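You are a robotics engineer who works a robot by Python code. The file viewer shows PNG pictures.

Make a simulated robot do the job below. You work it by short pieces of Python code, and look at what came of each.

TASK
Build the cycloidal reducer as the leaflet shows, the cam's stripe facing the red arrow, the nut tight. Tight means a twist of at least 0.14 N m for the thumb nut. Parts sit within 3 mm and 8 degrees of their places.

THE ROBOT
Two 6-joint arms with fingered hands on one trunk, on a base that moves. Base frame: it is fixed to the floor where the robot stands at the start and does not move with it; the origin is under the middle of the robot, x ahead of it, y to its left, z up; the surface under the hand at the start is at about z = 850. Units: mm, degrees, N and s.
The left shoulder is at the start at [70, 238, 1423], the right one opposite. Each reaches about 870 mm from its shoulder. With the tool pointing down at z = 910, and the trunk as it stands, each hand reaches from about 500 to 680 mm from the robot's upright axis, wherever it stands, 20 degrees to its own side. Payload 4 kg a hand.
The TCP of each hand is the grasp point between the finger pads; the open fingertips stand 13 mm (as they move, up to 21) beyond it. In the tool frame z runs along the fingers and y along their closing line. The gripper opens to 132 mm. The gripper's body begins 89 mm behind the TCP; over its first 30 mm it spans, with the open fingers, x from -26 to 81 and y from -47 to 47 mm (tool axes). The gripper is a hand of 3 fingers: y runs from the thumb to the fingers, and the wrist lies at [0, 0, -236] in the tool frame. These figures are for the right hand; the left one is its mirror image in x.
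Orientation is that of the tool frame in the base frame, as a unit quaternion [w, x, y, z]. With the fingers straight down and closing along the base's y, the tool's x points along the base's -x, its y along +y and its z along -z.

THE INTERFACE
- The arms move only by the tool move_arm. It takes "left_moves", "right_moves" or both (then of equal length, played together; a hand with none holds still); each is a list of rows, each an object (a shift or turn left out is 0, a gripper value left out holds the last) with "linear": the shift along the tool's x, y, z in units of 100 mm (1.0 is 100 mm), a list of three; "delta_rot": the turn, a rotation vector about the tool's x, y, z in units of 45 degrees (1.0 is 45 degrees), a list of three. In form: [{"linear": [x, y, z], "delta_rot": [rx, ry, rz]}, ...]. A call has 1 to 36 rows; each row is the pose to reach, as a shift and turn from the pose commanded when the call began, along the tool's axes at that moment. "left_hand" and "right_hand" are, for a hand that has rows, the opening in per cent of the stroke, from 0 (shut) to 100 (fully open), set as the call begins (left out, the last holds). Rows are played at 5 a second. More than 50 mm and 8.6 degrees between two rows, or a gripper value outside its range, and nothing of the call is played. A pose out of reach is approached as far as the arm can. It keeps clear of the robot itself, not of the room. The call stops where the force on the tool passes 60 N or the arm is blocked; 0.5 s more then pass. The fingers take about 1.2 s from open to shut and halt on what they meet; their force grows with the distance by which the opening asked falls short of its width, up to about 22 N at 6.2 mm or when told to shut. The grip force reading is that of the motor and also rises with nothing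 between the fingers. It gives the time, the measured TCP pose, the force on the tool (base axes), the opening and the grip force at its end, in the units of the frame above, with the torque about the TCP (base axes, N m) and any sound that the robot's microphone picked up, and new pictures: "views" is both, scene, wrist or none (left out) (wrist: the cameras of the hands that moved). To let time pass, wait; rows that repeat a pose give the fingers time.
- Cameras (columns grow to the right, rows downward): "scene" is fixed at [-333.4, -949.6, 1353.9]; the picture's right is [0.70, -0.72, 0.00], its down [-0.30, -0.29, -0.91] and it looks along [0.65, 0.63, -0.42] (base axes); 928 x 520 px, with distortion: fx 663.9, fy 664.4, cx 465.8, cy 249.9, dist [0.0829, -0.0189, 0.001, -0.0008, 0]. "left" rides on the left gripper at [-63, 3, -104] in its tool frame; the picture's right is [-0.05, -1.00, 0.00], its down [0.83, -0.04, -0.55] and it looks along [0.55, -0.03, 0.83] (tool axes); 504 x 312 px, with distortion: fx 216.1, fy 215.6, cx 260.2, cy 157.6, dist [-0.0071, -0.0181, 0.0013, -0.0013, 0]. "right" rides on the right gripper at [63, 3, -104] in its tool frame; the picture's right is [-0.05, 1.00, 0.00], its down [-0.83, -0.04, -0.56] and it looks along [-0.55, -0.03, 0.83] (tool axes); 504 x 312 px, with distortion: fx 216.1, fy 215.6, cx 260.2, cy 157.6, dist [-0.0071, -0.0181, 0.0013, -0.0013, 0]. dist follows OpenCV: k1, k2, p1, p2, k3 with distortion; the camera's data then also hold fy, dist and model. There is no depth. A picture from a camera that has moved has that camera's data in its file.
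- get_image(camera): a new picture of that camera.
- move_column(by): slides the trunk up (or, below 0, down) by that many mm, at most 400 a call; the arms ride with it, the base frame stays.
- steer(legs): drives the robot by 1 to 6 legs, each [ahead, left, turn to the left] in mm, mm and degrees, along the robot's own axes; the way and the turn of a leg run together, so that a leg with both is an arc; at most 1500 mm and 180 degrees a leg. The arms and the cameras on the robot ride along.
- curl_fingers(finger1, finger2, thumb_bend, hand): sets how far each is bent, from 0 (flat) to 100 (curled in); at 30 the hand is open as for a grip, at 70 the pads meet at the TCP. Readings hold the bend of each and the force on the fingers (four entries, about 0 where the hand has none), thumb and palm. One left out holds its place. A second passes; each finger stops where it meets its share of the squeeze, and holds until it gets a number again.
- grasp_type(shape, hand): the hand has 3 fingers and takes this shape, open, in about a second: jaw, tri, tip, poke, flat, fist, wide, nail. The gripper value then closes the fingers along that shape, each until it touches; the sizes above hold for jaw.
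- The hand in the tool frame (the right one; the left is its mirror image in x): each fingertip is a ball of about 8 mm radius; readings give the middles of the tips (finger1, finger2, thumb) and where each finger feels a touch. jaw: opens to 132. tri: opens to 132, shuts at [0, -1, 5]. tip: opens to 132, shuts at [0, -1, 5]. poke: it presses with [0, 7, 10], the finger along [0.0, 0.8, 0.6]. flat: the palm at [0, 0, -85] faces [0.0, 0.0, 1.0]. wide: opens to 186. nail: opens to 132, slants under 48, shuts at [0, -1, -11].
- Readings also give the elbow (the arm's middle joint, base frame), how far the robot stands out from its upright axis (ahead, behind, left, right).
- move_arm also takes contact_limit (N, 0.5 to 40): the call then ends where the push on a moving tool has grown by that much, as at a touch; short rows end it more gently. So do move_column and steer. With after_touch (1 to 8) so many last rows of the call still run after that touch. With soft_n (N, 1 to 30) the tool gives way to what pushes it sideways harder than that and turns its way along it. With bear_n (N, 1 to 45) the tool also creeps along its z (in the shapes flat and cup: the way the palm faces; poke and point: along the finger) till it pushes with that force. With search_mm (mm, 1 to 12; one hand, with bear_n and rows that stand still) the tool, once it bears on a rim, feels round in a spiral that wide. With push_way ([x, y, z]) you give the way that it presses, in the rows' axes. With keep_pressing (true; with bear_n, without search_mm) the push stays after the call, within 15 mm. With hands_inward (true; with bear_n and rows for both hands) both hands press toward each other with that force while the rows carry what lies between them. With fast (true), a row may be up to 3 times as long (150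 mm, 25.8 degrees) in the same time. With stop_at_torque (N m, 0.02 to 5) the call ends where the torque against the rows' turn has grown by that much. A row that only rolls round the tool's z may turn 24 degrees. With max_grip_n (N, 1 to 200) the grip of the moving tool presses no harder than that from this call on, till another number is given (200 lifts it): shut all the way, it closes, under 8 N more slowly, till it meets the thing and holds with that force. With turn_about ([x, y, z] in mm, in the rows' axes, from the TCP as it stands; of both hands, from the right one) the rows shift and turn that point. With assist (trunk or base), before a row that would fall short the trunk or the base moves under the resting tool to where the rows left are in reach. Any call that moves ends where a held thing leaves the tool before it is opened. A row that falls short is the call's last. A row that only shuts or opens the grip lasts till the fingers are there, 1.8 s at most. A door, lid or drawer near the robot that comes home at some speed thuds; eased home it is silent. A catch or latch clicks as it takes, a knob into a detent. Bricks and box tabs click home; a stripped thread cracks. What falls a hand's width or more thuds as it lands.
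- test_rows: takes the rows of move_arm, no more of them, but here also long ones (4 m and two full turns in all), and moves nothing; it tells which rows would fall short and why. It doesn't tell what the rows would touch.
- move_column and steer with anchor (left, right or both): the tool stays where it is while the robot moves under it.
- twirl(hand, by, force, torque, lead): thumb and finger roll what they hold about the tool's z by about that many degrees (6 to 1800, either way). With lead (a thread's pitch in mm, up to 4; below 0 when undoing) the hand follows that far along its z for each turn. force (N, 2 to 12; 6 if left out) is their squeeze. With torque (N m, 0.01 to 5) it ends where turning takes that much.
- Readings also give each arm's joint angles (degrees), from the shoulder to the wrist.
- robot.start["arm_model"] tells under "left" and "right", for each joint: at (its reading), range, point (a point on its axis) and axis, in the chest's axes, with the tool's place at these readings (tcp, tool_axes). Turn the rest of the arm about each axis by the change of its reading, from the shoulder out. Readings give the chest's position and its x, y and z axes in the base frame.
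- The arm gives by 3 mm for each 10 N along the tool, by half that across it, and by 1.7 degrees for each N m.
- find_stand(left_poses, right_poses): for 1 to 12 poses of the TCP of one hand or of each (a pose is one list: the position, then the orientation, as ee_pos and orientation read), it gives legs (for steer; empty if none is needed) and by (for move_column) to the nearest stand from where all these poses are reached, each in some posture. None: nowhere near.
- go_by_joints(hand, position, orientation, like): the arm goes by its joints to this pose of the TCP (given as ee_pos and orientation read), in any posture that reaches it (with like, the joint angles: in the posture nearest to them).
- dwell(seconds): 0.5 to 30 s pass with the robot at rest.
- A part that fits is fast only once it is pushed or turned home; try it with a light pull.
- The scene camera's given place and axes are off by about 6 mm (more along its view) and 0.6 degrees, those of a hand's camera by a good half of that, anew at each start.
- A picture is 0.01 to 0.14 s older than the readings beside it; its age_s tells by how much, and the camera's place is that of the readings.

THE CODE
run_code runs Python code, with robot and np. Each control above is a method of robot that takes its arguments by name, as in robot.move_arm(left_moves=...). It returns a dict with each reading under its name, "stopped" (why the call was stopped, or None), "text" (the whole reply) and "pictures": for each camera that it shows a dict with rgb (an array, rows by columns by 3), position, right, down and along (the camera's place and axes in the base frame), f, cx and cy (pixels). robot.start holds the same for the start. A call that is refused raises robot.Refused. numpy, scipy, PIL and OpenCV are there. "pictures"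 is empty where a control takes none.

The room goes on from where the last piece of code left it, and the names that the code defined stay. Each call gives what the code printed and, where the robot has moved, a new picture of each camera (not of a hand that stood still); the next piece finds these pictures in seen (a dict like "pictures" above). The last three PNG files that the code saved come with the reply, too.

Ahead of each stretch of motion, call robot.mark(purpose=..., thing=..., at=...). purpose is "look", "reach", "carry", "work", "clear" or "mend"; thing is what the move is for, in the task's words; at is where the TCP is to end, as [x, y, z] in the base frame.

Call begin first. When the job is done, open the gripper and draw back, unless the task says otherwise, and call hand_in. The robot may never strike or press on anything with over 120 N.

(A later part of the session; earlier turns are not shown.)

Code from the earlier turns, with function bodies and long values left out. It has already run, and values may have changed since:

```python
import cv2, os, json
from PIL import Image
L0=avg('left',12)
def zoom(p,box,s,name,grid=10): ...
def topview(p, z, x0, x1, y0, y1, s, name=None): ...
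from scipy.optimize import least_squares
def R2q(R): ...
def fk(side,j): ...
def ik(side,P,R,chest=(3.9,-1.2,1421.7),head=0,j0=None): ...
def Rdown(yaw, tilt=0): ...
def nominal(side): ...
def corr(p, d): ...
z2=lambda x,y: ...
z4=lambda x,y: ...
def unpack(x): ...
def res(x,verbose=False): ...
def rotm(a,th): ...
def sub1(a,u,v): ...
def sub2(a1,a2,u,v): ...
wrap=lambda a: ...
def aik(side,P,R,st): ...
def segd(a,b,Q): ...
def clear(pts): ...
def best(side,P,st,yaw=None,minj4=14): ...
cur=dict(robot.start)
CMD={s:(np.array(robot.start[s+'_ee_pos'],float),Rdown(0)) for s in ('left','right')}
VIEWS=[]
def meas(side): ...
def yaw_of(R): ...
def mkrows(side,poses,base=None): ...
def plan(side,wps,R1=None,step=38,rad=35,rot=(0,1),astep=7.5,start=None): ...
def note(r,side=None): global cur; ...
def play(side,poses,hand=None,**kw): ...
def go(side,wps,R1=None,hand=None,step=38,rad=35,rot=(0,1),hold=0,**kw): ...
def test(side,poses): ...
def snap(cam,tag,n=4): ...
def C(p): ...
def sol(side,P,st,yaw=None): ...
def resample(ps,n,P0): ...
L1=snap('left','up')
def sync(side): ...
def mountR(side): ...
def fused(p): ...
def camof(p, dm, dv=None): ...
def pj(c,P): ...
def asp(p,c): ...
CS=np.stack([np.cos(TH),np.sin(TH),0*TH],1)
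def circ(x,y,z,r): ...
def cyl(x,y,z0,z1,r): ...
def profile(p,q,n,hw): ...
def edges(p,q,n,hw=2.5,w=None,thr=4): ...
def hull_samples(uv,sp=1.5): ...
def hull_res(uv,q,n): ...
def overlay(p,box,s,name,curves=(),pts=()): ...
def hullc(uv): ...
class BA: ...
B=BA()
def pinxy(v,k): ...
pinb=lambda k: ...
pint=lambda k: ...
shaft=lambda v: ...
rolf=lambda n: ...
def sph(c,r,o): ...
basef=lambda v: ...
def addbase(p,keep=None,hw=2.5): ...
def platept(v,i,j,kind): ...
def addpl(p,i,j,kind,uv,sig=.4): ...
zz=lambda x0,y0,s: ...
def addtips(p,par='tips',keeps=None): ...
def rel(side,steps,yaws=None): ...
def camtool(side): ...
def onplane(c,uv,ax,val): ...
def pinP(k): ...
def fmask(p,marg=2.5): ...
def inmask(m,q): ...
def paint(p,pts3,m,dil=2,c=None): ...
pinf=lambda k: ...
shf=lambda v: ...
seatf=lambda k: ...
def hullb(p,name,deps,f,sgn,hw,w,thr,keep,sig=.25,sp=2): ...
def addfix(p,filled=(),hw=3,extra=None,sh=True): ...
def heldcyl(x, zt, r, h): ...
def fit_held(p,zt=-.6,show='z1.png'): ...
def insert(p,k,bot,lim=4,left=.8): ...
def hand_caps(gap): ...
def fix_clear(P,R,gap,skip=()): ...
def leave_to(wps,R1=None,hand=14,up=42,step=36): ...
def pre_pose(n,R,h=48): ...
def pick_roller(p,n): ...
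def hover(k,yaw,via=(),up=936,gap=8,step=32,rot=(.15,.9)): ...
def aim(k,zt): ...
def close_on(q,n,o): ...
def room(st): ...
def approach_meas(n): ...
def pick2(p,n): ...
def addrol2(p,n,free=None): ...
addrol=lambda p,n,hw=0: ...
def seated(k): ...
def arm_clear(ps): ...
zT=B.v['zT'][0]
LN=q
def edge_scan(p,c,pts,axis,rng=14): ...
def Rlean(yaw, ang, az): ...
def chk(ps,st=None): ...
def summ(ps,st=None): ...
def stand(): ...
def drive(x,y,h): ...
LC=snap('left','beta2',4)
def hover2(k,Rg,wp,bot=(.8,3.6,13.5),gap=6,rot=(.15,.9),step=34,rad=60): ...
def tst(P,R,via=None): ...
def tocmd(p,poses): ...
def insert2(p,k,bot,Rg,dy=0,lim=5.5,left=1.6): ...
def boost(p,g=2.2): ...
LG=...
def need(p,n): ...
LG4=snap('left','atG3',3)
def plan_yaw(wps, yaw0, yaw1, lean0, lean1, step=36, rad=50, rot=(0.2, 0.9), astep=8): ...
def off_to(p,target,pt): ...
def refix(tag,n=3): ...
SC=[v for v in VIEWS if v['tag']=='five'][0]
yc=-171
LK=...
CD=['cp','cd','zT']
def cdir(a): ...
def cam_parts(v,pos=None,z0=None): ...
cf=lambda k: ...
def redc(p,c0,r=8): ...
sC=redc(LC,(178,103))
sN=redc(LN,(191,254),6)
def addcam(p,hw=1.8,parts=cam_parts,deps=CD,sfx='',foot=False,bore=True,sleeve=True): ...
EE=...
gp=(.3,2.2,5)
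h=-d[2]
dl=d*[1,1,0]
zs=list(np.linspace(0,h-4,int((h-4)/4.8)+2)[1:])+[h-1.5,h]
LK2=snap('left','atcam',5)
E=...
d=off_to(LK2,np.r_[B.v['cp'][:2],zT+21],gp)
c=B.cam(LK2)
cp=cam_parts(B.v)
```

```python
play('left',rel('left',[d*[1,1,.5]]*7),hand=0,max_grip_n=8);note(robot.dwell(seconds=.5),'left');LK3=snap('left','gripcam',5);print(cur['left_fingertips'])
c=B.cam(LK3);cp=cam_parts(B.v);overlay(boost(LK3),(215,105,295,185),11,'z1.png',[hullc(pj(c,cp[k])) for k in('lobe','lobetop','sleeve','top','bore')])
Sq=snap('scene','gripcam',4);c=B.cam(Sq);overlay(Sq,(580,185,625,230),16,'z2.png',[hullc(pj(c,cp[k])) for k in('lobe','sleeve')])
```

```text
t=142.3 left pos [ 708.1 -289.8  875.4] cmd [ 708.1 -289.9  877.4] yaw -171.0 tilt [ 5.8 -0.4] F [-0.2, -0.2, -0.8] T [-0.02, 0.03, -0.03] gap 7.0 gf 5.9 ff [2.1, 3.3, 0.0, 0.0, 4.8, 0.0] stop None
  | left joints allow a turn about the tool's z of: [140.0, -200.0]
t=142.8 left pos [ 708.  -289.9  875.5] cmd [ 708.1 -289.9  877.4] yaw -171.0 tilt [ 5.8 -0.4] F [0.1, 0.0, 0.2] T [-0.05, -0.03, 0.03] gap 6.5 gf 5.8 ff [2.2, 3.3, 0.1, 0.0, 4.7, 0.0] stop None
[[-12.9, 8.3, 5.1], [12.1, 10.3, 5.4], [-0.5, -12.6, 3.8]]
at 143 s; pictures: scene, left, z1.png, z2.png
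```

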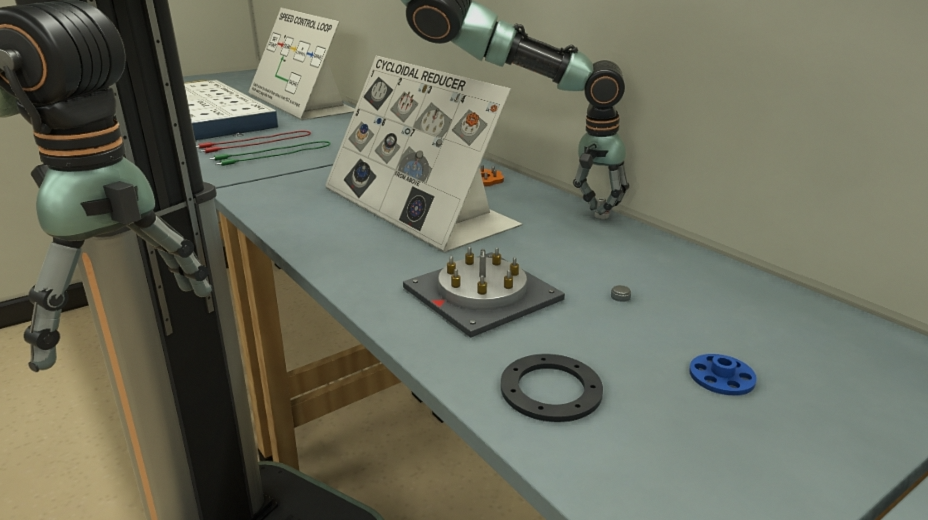

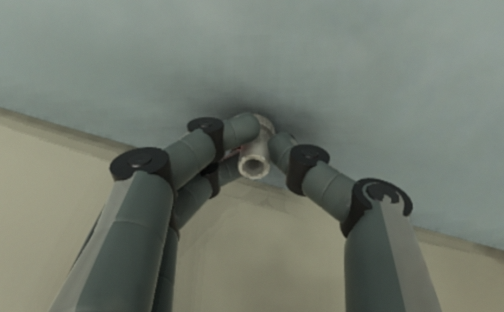

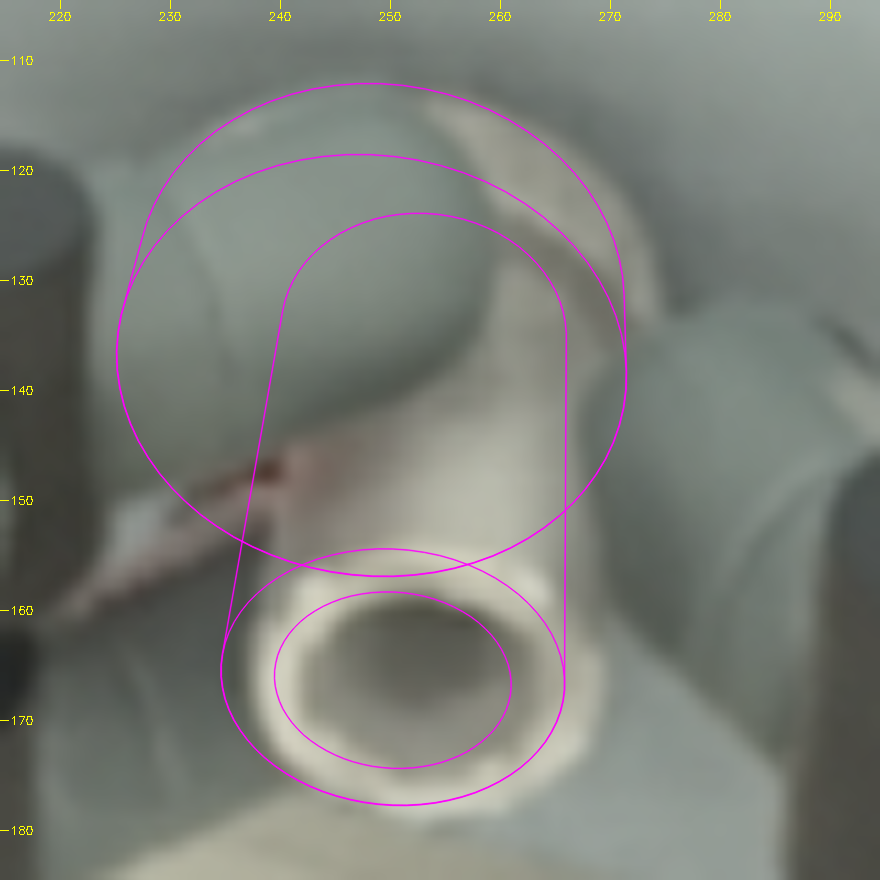

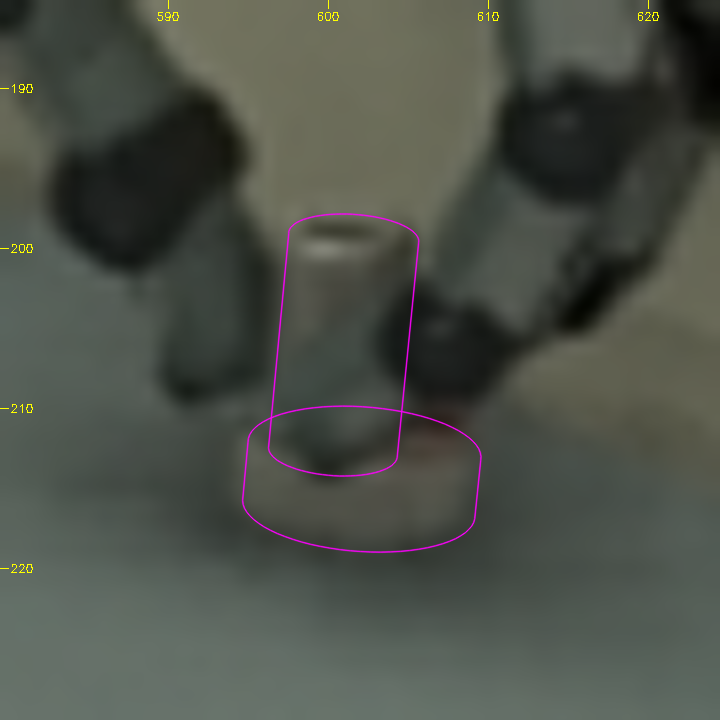

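```python
ct=camtool('left')
def rigid_cam(x):
    # x: top centre (3), tilt (2: slope of the axis in tool x,y per z), spin (deg, in the tool's xy)
    ax=np.array([x[3],x[4],1.]);ax/=np.linalg.norm(ax);e1=np.r_[cdir(x[5]),0];e1-=ax*(e1@ax);e1/=np.linalg.norm(e1);e2=np.cross(ax,e1)
    d=B.v['cd'];ring=lambda c,r:c+r*(np.outer(CS[:,0],e1)+np.outer(CS[:,1],e2));T=np.array(x[:3]);b=T+ax*d[4]
    return dict(top=ring(T,d[3]),bore=ring(T,d[5]),lobe=np.r_[ring(b+e1*d[0],d[1]),ring(b+e1*d[0]-ax*d[2],d[1])],sleeve=np.r_[ring(T,d[3]),ring(b-ax*10,d[3])],bot=b,ax=ax,e1=e1,smid=b-ax*d[2]+e1*13.3)
P,R=B.tool(LK3);ax=R.T@[0,0,-1];T=R.T@(cam_parts(B.v)['tc']-P);s_=R.T@np.r_[cdir(B.v['cp'][2]),0]
xc=np.r_[T+[0,-1.5,0],ax[0]/ax[2],ax[1]/ax[2],np.degrees(np.arctan2(s_[1],s_[0]))]
def fit_cam(p,x0,sig,wl=None,hw0=4):
    x=x0.copy();m=fmask(p)
    for hw in (hw0,2.2,1.6):
        g=rigid_cam(x);O=[]
        q,n=hull_samples(pj(ct,g['bore']));e,ok=edges(p,q,n,hw,(-.33,-.33,-.33),5);O.append(('bore',e[ok],n[ok],.35))
        q,n=hull_samples(pj(ct,g['top']));e,ok=edges(p,q,n,min(hw,2),(.33,.33,.33),5);ok&=n[:,1]>-.1;O.append(('top',e[ok],n[ok],.45))
        q,n=hull_samples(pj(ct,g['lobe']),1);e,ok=edges(p,q,n,hw,wl,2);ok&=(q[:,0]>257)&(q[:,1]<131)&(n[:,1]<.1);O.append(('lobe',e[ok],n[ok],.45))
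        x=least_squares(lambda x:np.concatenate([hull_res(pj(ct,rigid_cam(x)[k]),e,n)/s/max(1,np.sqrt(len(e)/12)) for k,e,n,s in O if len(e)]+[(x-x0)/sig]),x,loss='soft_l1').x
    g=rigid_cam(x);overlay(boost(p),(215,105,295,185),11,'z2.png',[hullc(pj(ct,g[k])) for k in('lobe','top','bore','sleeve')],[o[1] for o in O if len(o[1])]+[pj(ct,g['smid'])]);return x
print(xc.round(3));xc=fit_cam(LK3,xc,np.array([3,3,.5,.005,.005,2]),(.5,.3,.2));print(xc.round(3),rigid_cam(xc)['bot'])
dy=-(B.v['cp'][2]+360-B.v['fx'][2]);print(dy)
Rp=rotm([0,0,1],np.radians(dy))@CMD['left'][1];tg=shaft(B.v)+[0,0,5]-Rp@rigid_cam(xc)['bot'];P0=CMD['left'][0]
ps=plan_yaw([(P0[0]-6,P0[1],930),(620,-375,975),(430,-390,980),(tg[0],tg[1],978),tg],yc,yc+dy,(6,yc-12),(6,yc+dy-12),rot=(.14,.9),rad=50)
o=summ(ps+[(tg-[0,0,50],Rp)]);t=robot.test_rows(left_moves=mkrows('left',ps+[(tg-[0,0,50],Rp)]))['text'].split('\n')[0];print(len(ps),t,[x[:2] for x in o])
robot.mark(purpose='carry',thing='cam',at=[float(tg[0]),float(tg[1]),float(tg[2]-50)])
if 'every' in t and min(x[1] for x in o)>45 and min(x[0] for x in o)>64:
    play('left',ps);LK4=refix('hovcam',6);xc2=fit_cam(LK4,xc,np.array([3,3,.7,.06,.1,3]));print(xc2.round(3),rigid_cam(xc2)['bot'],off_to(LK4,shaft(B.v),rigid_cam(xc2)['bot']))
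    Sq=snap('scene','hovcam',6);P,R=B.tool(LK4);g=rigid_cam(xc2);c=B.cam(Sq)
    overlay(Sq,(455,205,510,265),15,'z1.png',[hullc(pj(c,g[k]@R.T+P)) for k in('lobe','sleeve')],[pj(c,R@g['smid']+P)])
```

```text
[ 2.2910e+00  2.0050e+00 -1.1026e+01 -1.0000e-01 -2.1000e-02  4.3295e+01]
[ 2.2600e+00  2.0080e+00 -1.1556e+01 -9.1000e-02 -2.8000e-02  4.1518e+01] [-1.00912441  1.00002729 24.19836415]
-154.87701084049496
none [] min arm-leaflet,hand-leaflet,wrist-wall,hand-wall [71, 90, 81, 18] jmin [  -4   -4   48    2 -103 -160] jmax [ 16  38 106  32 -68 -20]
28 every row is in reach [(71, 154), (77, 147), (84, 139), (87, 134), (89, 129), (89, 122), (89, 117), (89, 113), (88, 110), (88, 107), (87, 103), (87, 98), (88, 94), (91, 91), (96, 90), (103, 90), (111, 93), (121, 97), (132, 102), (143, 106), (154, 108), (165, 109), (177, 110), (188, 112), (200, 115), (202, 118), (201, 118), (199, 115), (184, 99)]
t=148.8 left pos [ 323.2 -339.8  952.7] cmd [ 325.7 -338.1  954.7] yaw 34.4 tilt [-5.6 -2. ] F [0.4, 0.3, 0.4] T [0.0, -0.05, -0.01] gap 6.3 gf 5.7 ff [2.2, 3.8, 0.1, 0.1, 4.6, 0.1] stop None
  | left joints allow a turn about the tool's z of: [10.0, -330.0]
[ 1.9320e+00  2.1250e+00 -1.1465e+01 -7.6000e-02 -3.1000e-02  4.2383e+01] [-0.79435828  1.01448774 24.35442733] [ 3.10530159  1.09456345 -3.7451578 ]
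at 149 s; pictures: scene, left, z2.png, z1.png
```

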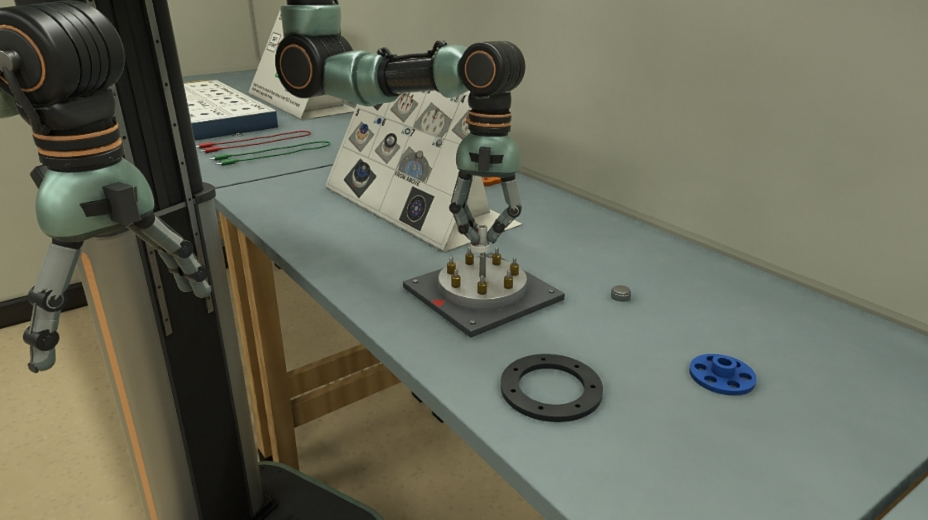

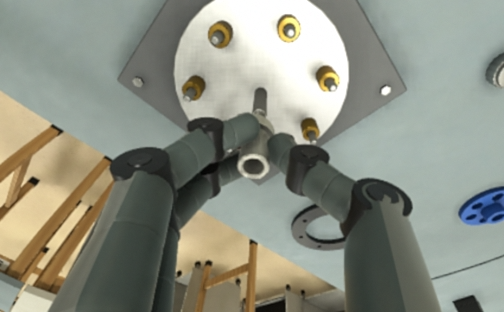

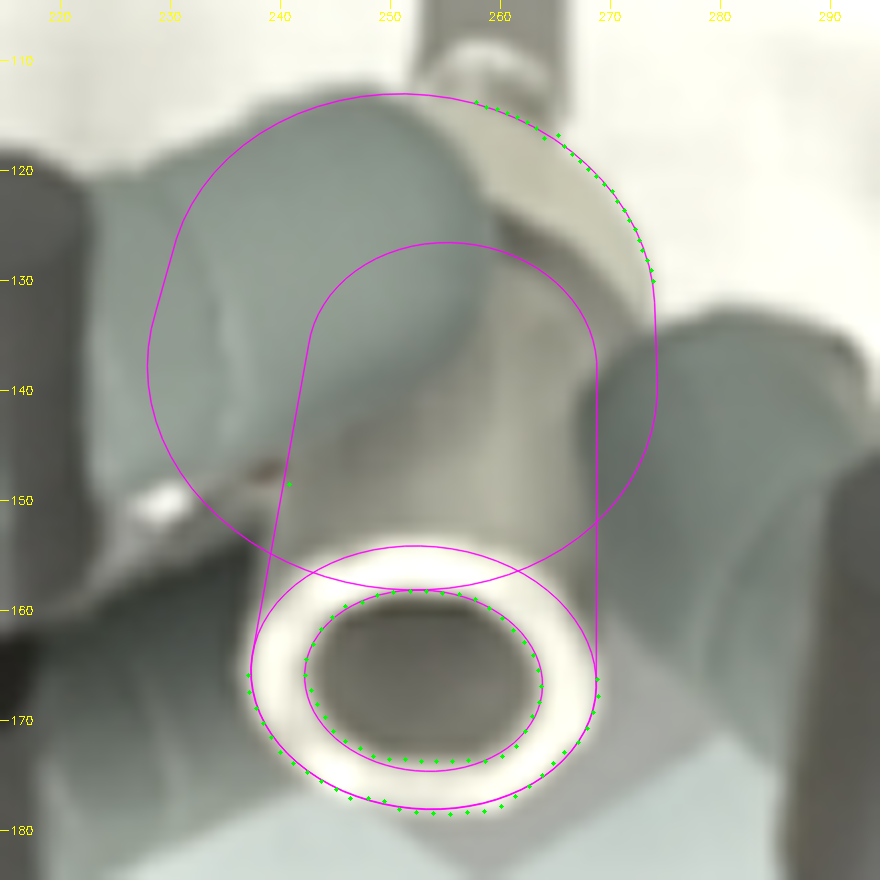

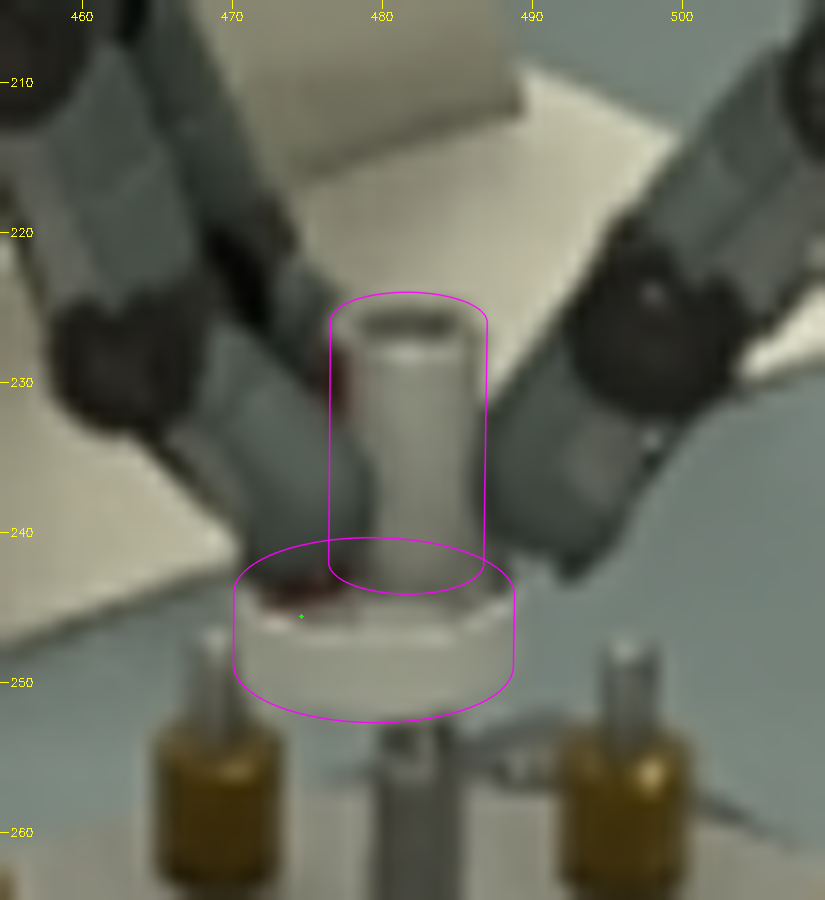

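```python
P,R=B.tool(LK4);g=rigid_cam(xc2);print(np.degrees(R@g['ax']),np.degrees(np.arctan2(*(R@g['e1'])[1::-1])))
d=off_to(LK4,shaft(B.v),g['bot']);d[2]+=2
play('left',rel('left',[d*[.7,.7,.4],d]))
q=refix('recam');d=off_to(q,shaft(B.v),g['bot']);print(d)
if np.linalg.norm(d[:2])<1.6:
    g_=-d[2];dl=d*[.8,.8,0];L=B.v['fd'][3]-B.v['fd'][1]
    play('left',rel('left',[dl-[0,0,g_+z] for z in (-g_*.5,.5,2.5,5,8,10,12,15,19.5,24.5,29.5,34.5,39,L-3,L-1.5,L-.5)]),contact_limit=5)
    q=refix('incam');print(off_to(q,np.r_[B.v['fx'][:2],zT+B.v['fd'][1]],g['bot']));zoom(q,(180,80,340,210),5,'z1.png')
```

```text
[ -1.02101295  -0.9991006  -57.27796854] 171.9766253066485
t=150.4 left pos [ 326.9 -338.   950.6] cmd [ 328.8 -337.   952.9] yaw 34.7 tilt [-5.5 -2.1] F [-0.1, -0.1, -0.3] T [0.0, 0.0, -0.01] gap 6.3 gf 5.3 ff [2.3, 3.8, 0.1, 0.1, 4.6, 0.0] stop None
  | left joints allow a turn about the tool's z of: [10.0, -330.0]
[-1.75141708 -0.78256681 -1.07432516]
at 150 s; pictures: scene, left
```

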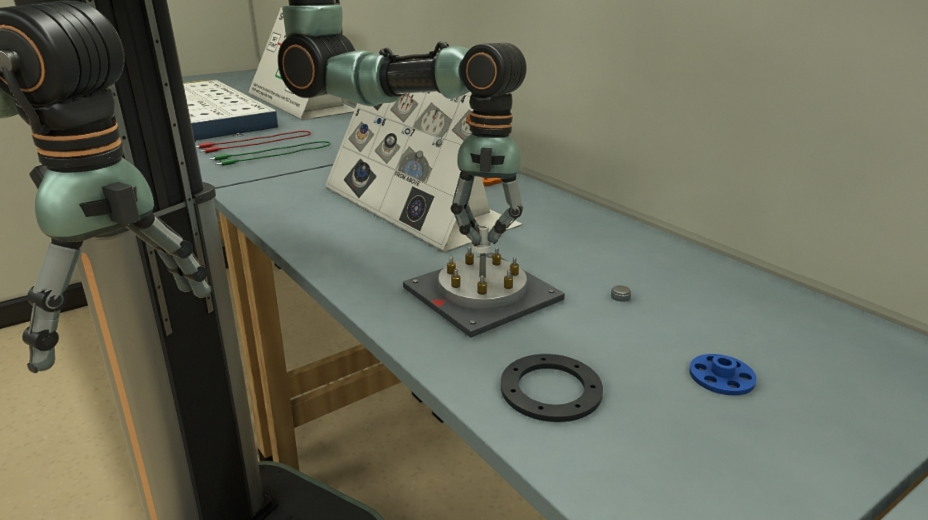

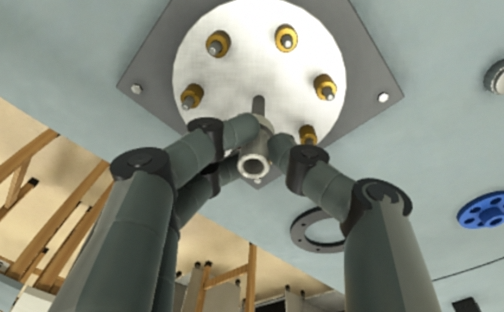

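```python
g_=-d[2];dl=d*[.9,.9,0];L=B.v['fd'][3]-B.v['fd'][1]
play('left',rel('left',[dl-[0,0,g_+z] for z in (-g_,-g_*.5,.5,2.5,5,8,10,12,15,19.5,24.5,29.5,34.5,39,L-3,L-1.5,L-.5)]),contact_limit=5)
q=refix('incam');print(off_to(q,np.r_[B.v['fx'][:2],zT+B.v['fd'][1]],g['bot']));zoom(boost(q),(180,80,340,210),5,'z1.png')
Sq=snap('scene','incam',4);zoom(Sq,(440,225,525,300),10,'z2.png')
```

```text
t=152.8 left pos [ 328.1 -338.4  940.9] cmd [ 328.1 -338.4  940.9] yaw 34.7 tilt [-5.5 -2.1] F [-0.7, 0.9, -0.8] T [0.04, -0.01, -0.01] gap 5.8 gf 7.8 ff [3.1, 5.4, 0.0, 0.0, 6.4, 0.0] stop stopped in row 9 (left hand): the force on the tool changed by as much as was asked; the commanded pose now lies on the row's line, as far along as the tool got
  | left joints allow a turn about the tool's z of: [10.0, -330.0] | stopped in row 9 (left hand): the force on the tool changed by as much as was asked; the commanded pose now lies on the row's line, as far along as the tool got
[ -1.67565411   0.48425552 -36.23071256]
at 153 s; pictures: scene, left, z1.png, z2.png
```

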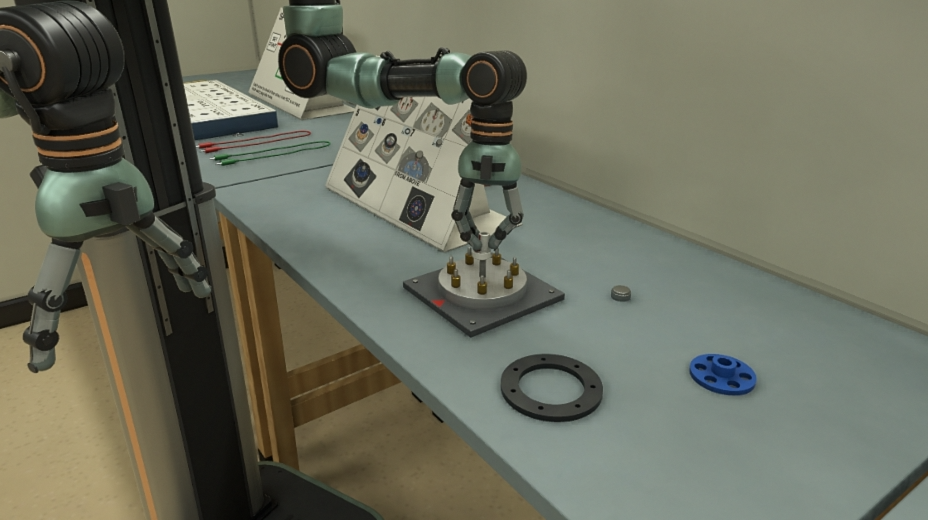

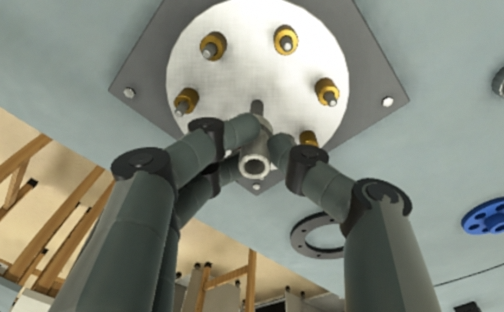

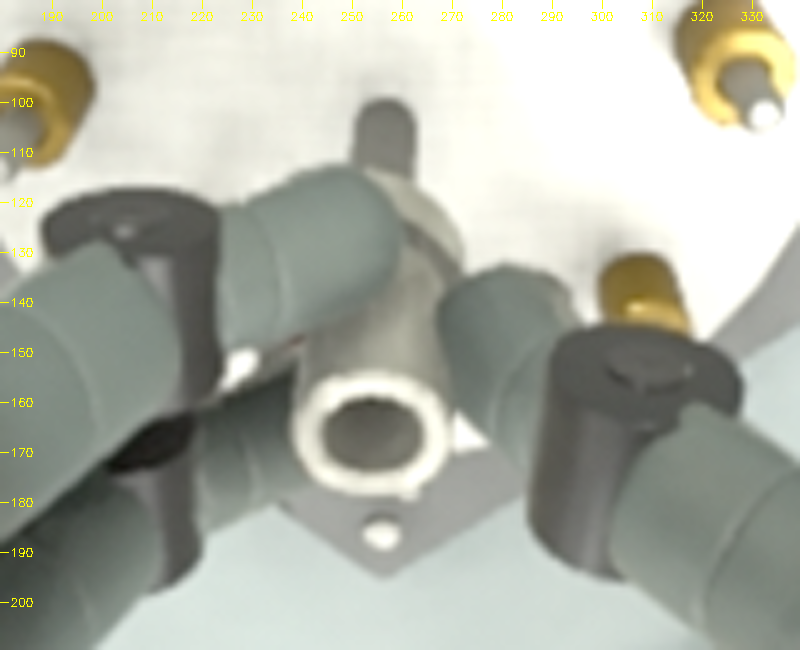

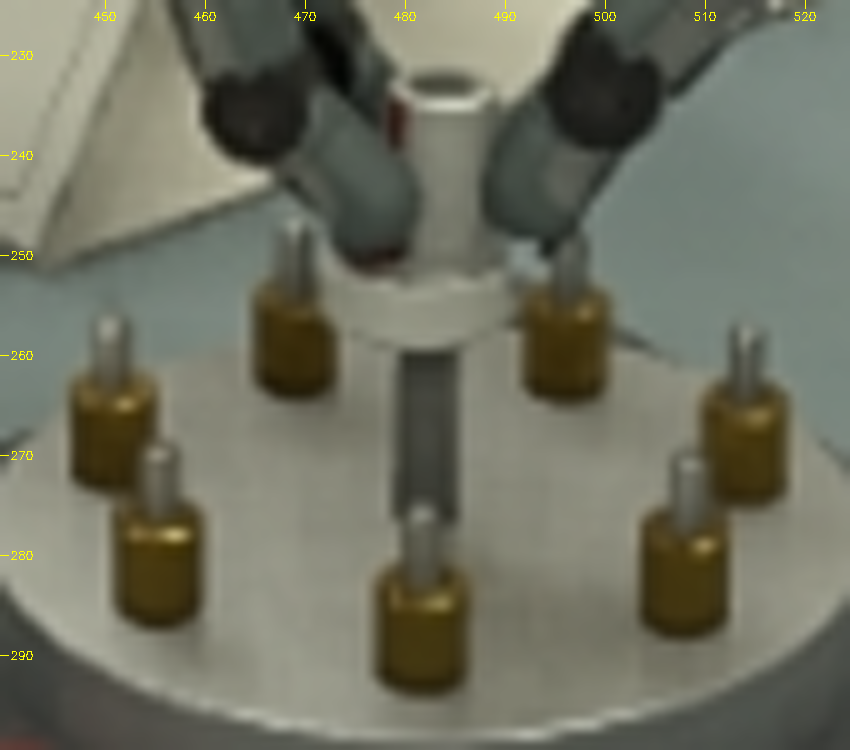

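```python
seatc=np.r_[B.v['fx'][:2],zT+B.v['fd'][1]]
xc3=fit_cam(q,xc2,np.array([3,3,.7,.06,.1,4]));g=rigid_cam(xc3);P,R=B.tool(q);print(xc3.round(3),np.degrees(R@g['ax']),off_to(q,seatc,g['bot']),off_to(q,seatc,g['bot']-g['ax']*19))
d=off_to(q,seatc,g['bot']-g['ax']*19)*[1,1,0];d=(d+off_to(q,seatc,rigid_cam(xc2)['bot'])*[1,1,0])/2;print(d)
play('left',rel('left',[d*.6,d]))
q=refix('incam2');xc3=fit_cam(q,xc2,np.array([3,3,.7,.06,.1,4]));g=rigid_cam(xc3);P,R=B.tool(q);print(xc3.round(3),np.degrees(R@g['ax']),off_to(q,seatc,g['bot']),off_to(q,seatc,g['bot']-g['ax']*19))
```

```text
[ 2.3430e+00  1.6080e+00 -1.1137e+01 -8.1000e-02  4.0000e-03  4.3178e+01] [ -1.85897857   0.81264352 -57.25984771] [-1.01464968e+00  1.68278154e-02 -3.59311792e+01] [ -1.63111032   0.28631061 -54.91926375]
[-1.65327158  0.38540249 -0.        ]
t=153.3 left pos [ 327.  -338.8  941. ] cmd [ 326.4 -338.   940.9] yaw 34.7 tilt [-5.5 -2.1] F [1.0, 0.0, -0.1] T [-0.03, 0.02, -0.01] gap 5.8 gf 5.2 ff [2.5, 4.5, 0.0, 0.0, 5.2, 0.0] stop None
  | left joints allow a turn about the tool's z of: [10.0, -330.0]
[ 2.2500e+00  2.0600e+00 -1.1382e+01 -8.9000e-02 -2.5000e-02  4.2696e+01] [ -0.48619873  -0.33303708 -57.29274864] [ -0.64995967   0.27689643 -36.92357216] [ -0.81118928   0.16645716 -55.92256709]
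at 153 s; pictures: scene, z2.png
```

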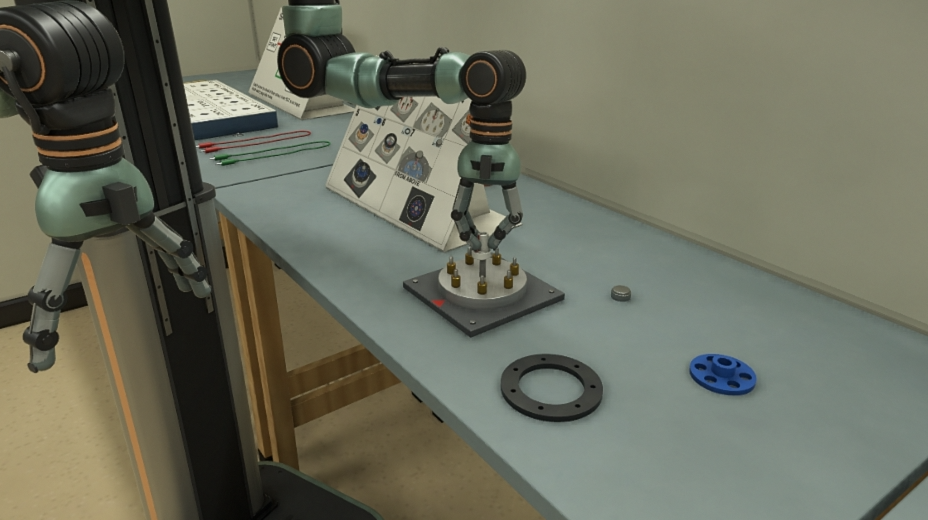

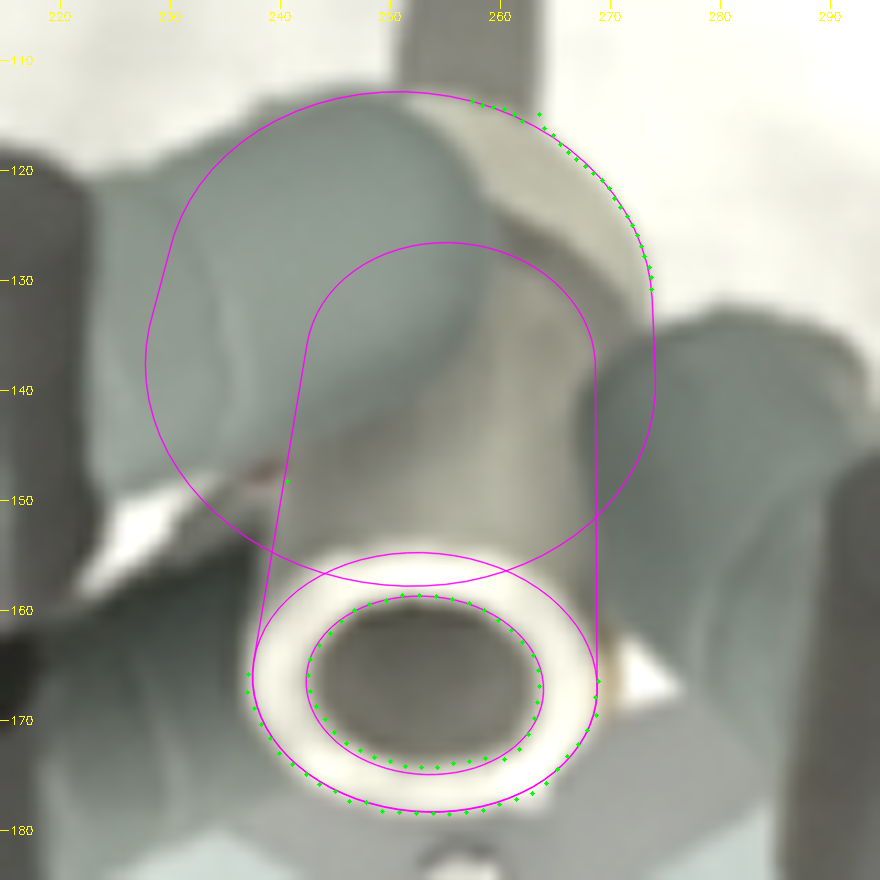

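```python
dl=np.array([-.75,.25,0])
play('left',rel('left',[dl-[0,0,z] for z in (0,1,2.5,4.5,7.5,11.5,16,21,26,30,33,35,36.3,37.2)]),contact_limit=6)
q=refix('incam3');xc3=fit_cam(q,xc2,np.array([3,3,.7,.06,.1,4]));g=rigid_cam(xc3);P,R=B.tool(q);print(xc3.round(3),np.degrees(R@g['ax']),off_to(q,seatc,g['bot']),np.degrees(np.arctan2(*(R@g['e1'])[1::-1])))
Sq=snap('scene','incam',4);zoom(Sq,(440,225,525,300),10,'z1.png')
```

```text
t=156.4 left pos [ 325.6 -337.5  904.8] cmd [ 325.7 -337.8  903.7] yaw 34.7 tilt [-5.5 -2.1] F [-1.0, 0.5, 1.6] T [-0.03, 0.02, 0.01] gap 6.5 gf 5.7 ff [2.8, 5.1, 0.0, 0.0, 5.2, 0.0] stop None
  | left joints allow a turn about the tool's z of: [10.0, -330.0]
[ 1.6540e+00  1.7270e+00 -1.2495e+01 -8.1000e-02 -2.4000e-02  4.5482e+01] [ -0.89158633  -0.50749061 -57.28659422] [-0.81986534 -0.29210645 -1.60710148] 168.9369598286389
at 156 s; pictures: scene, left, z2.png, z1.png
```

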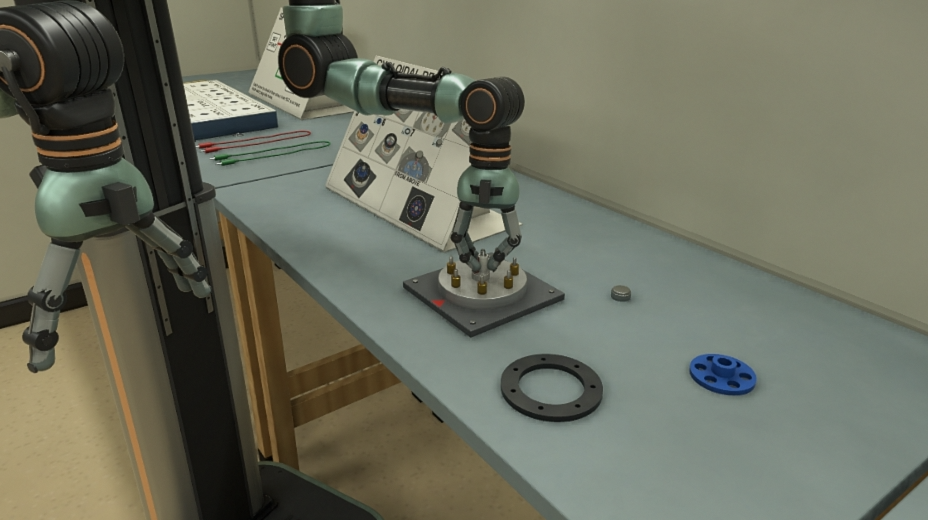

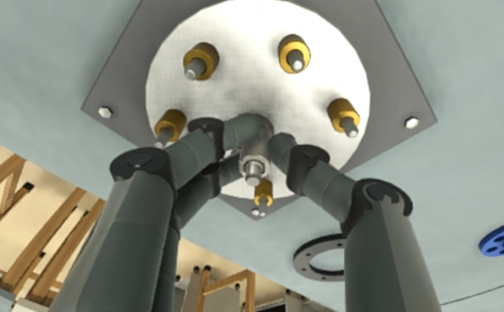

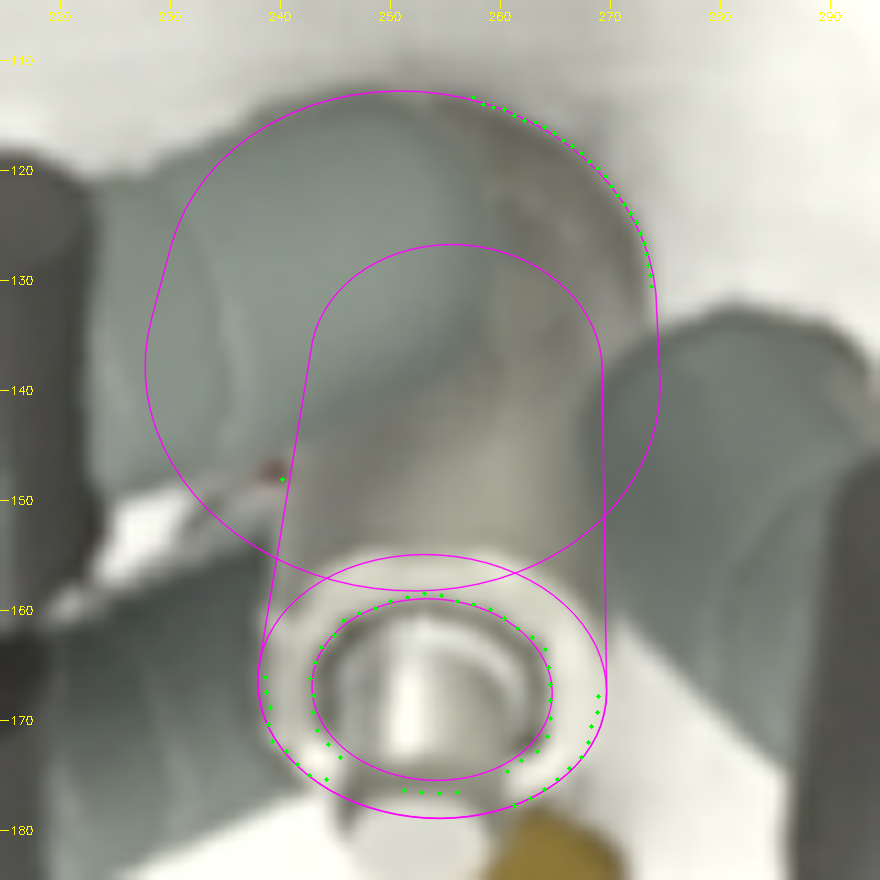

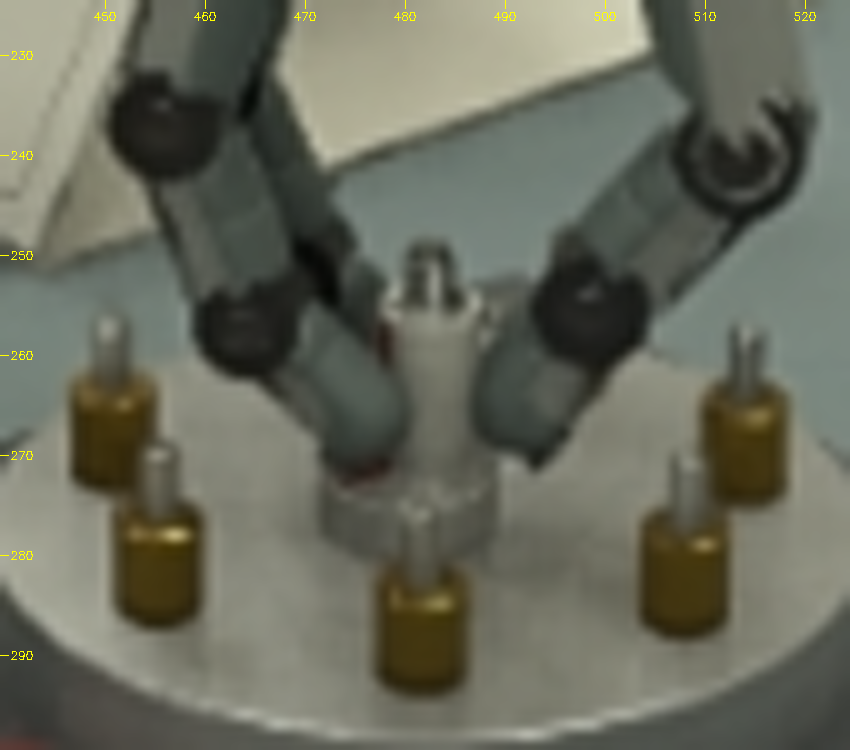

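```python
def cycloid(rr,e=4.,R_=50.,n=240):
    t=np.linspace(0,2*np.pi,n,endpoint=False);x=R_*np.cos(t)-e*np.cos(7*t);y=R_*np.sin(t)-e*np.sin(7*t)
    dx=-R_*np.sin(t)+7*e*np.sin(7*t);dy=R_*np.cos(t)-7*e*np.cos(7*t);L=np.hypot(dx,dy);N=np.stack([dy/L,-dx/L],1)
    return np.stack([x,y],1)-rr*N,N     # a valley lies at angle 0
views={v['tag']:v for v in VIEWS if v['cam']=='left'}
DV=[L0,L1,LG,LG4,views['gripD']]
for i,p_ in enumerate((L1,LG)):
    topview(asp(p_,B.cam(p_)),zT+9,655,770,-35,80,7,'z%d.png'%i)
Image.fromarray(cv2.resize(LG['rgb'][:125,:175],None,fx=7,fy=7,interpolation=cv2.INTER_CUBIC)).save('z2.png')
```

```text
at 156 s; pictures: z0.png, z1.png, z2.png
```

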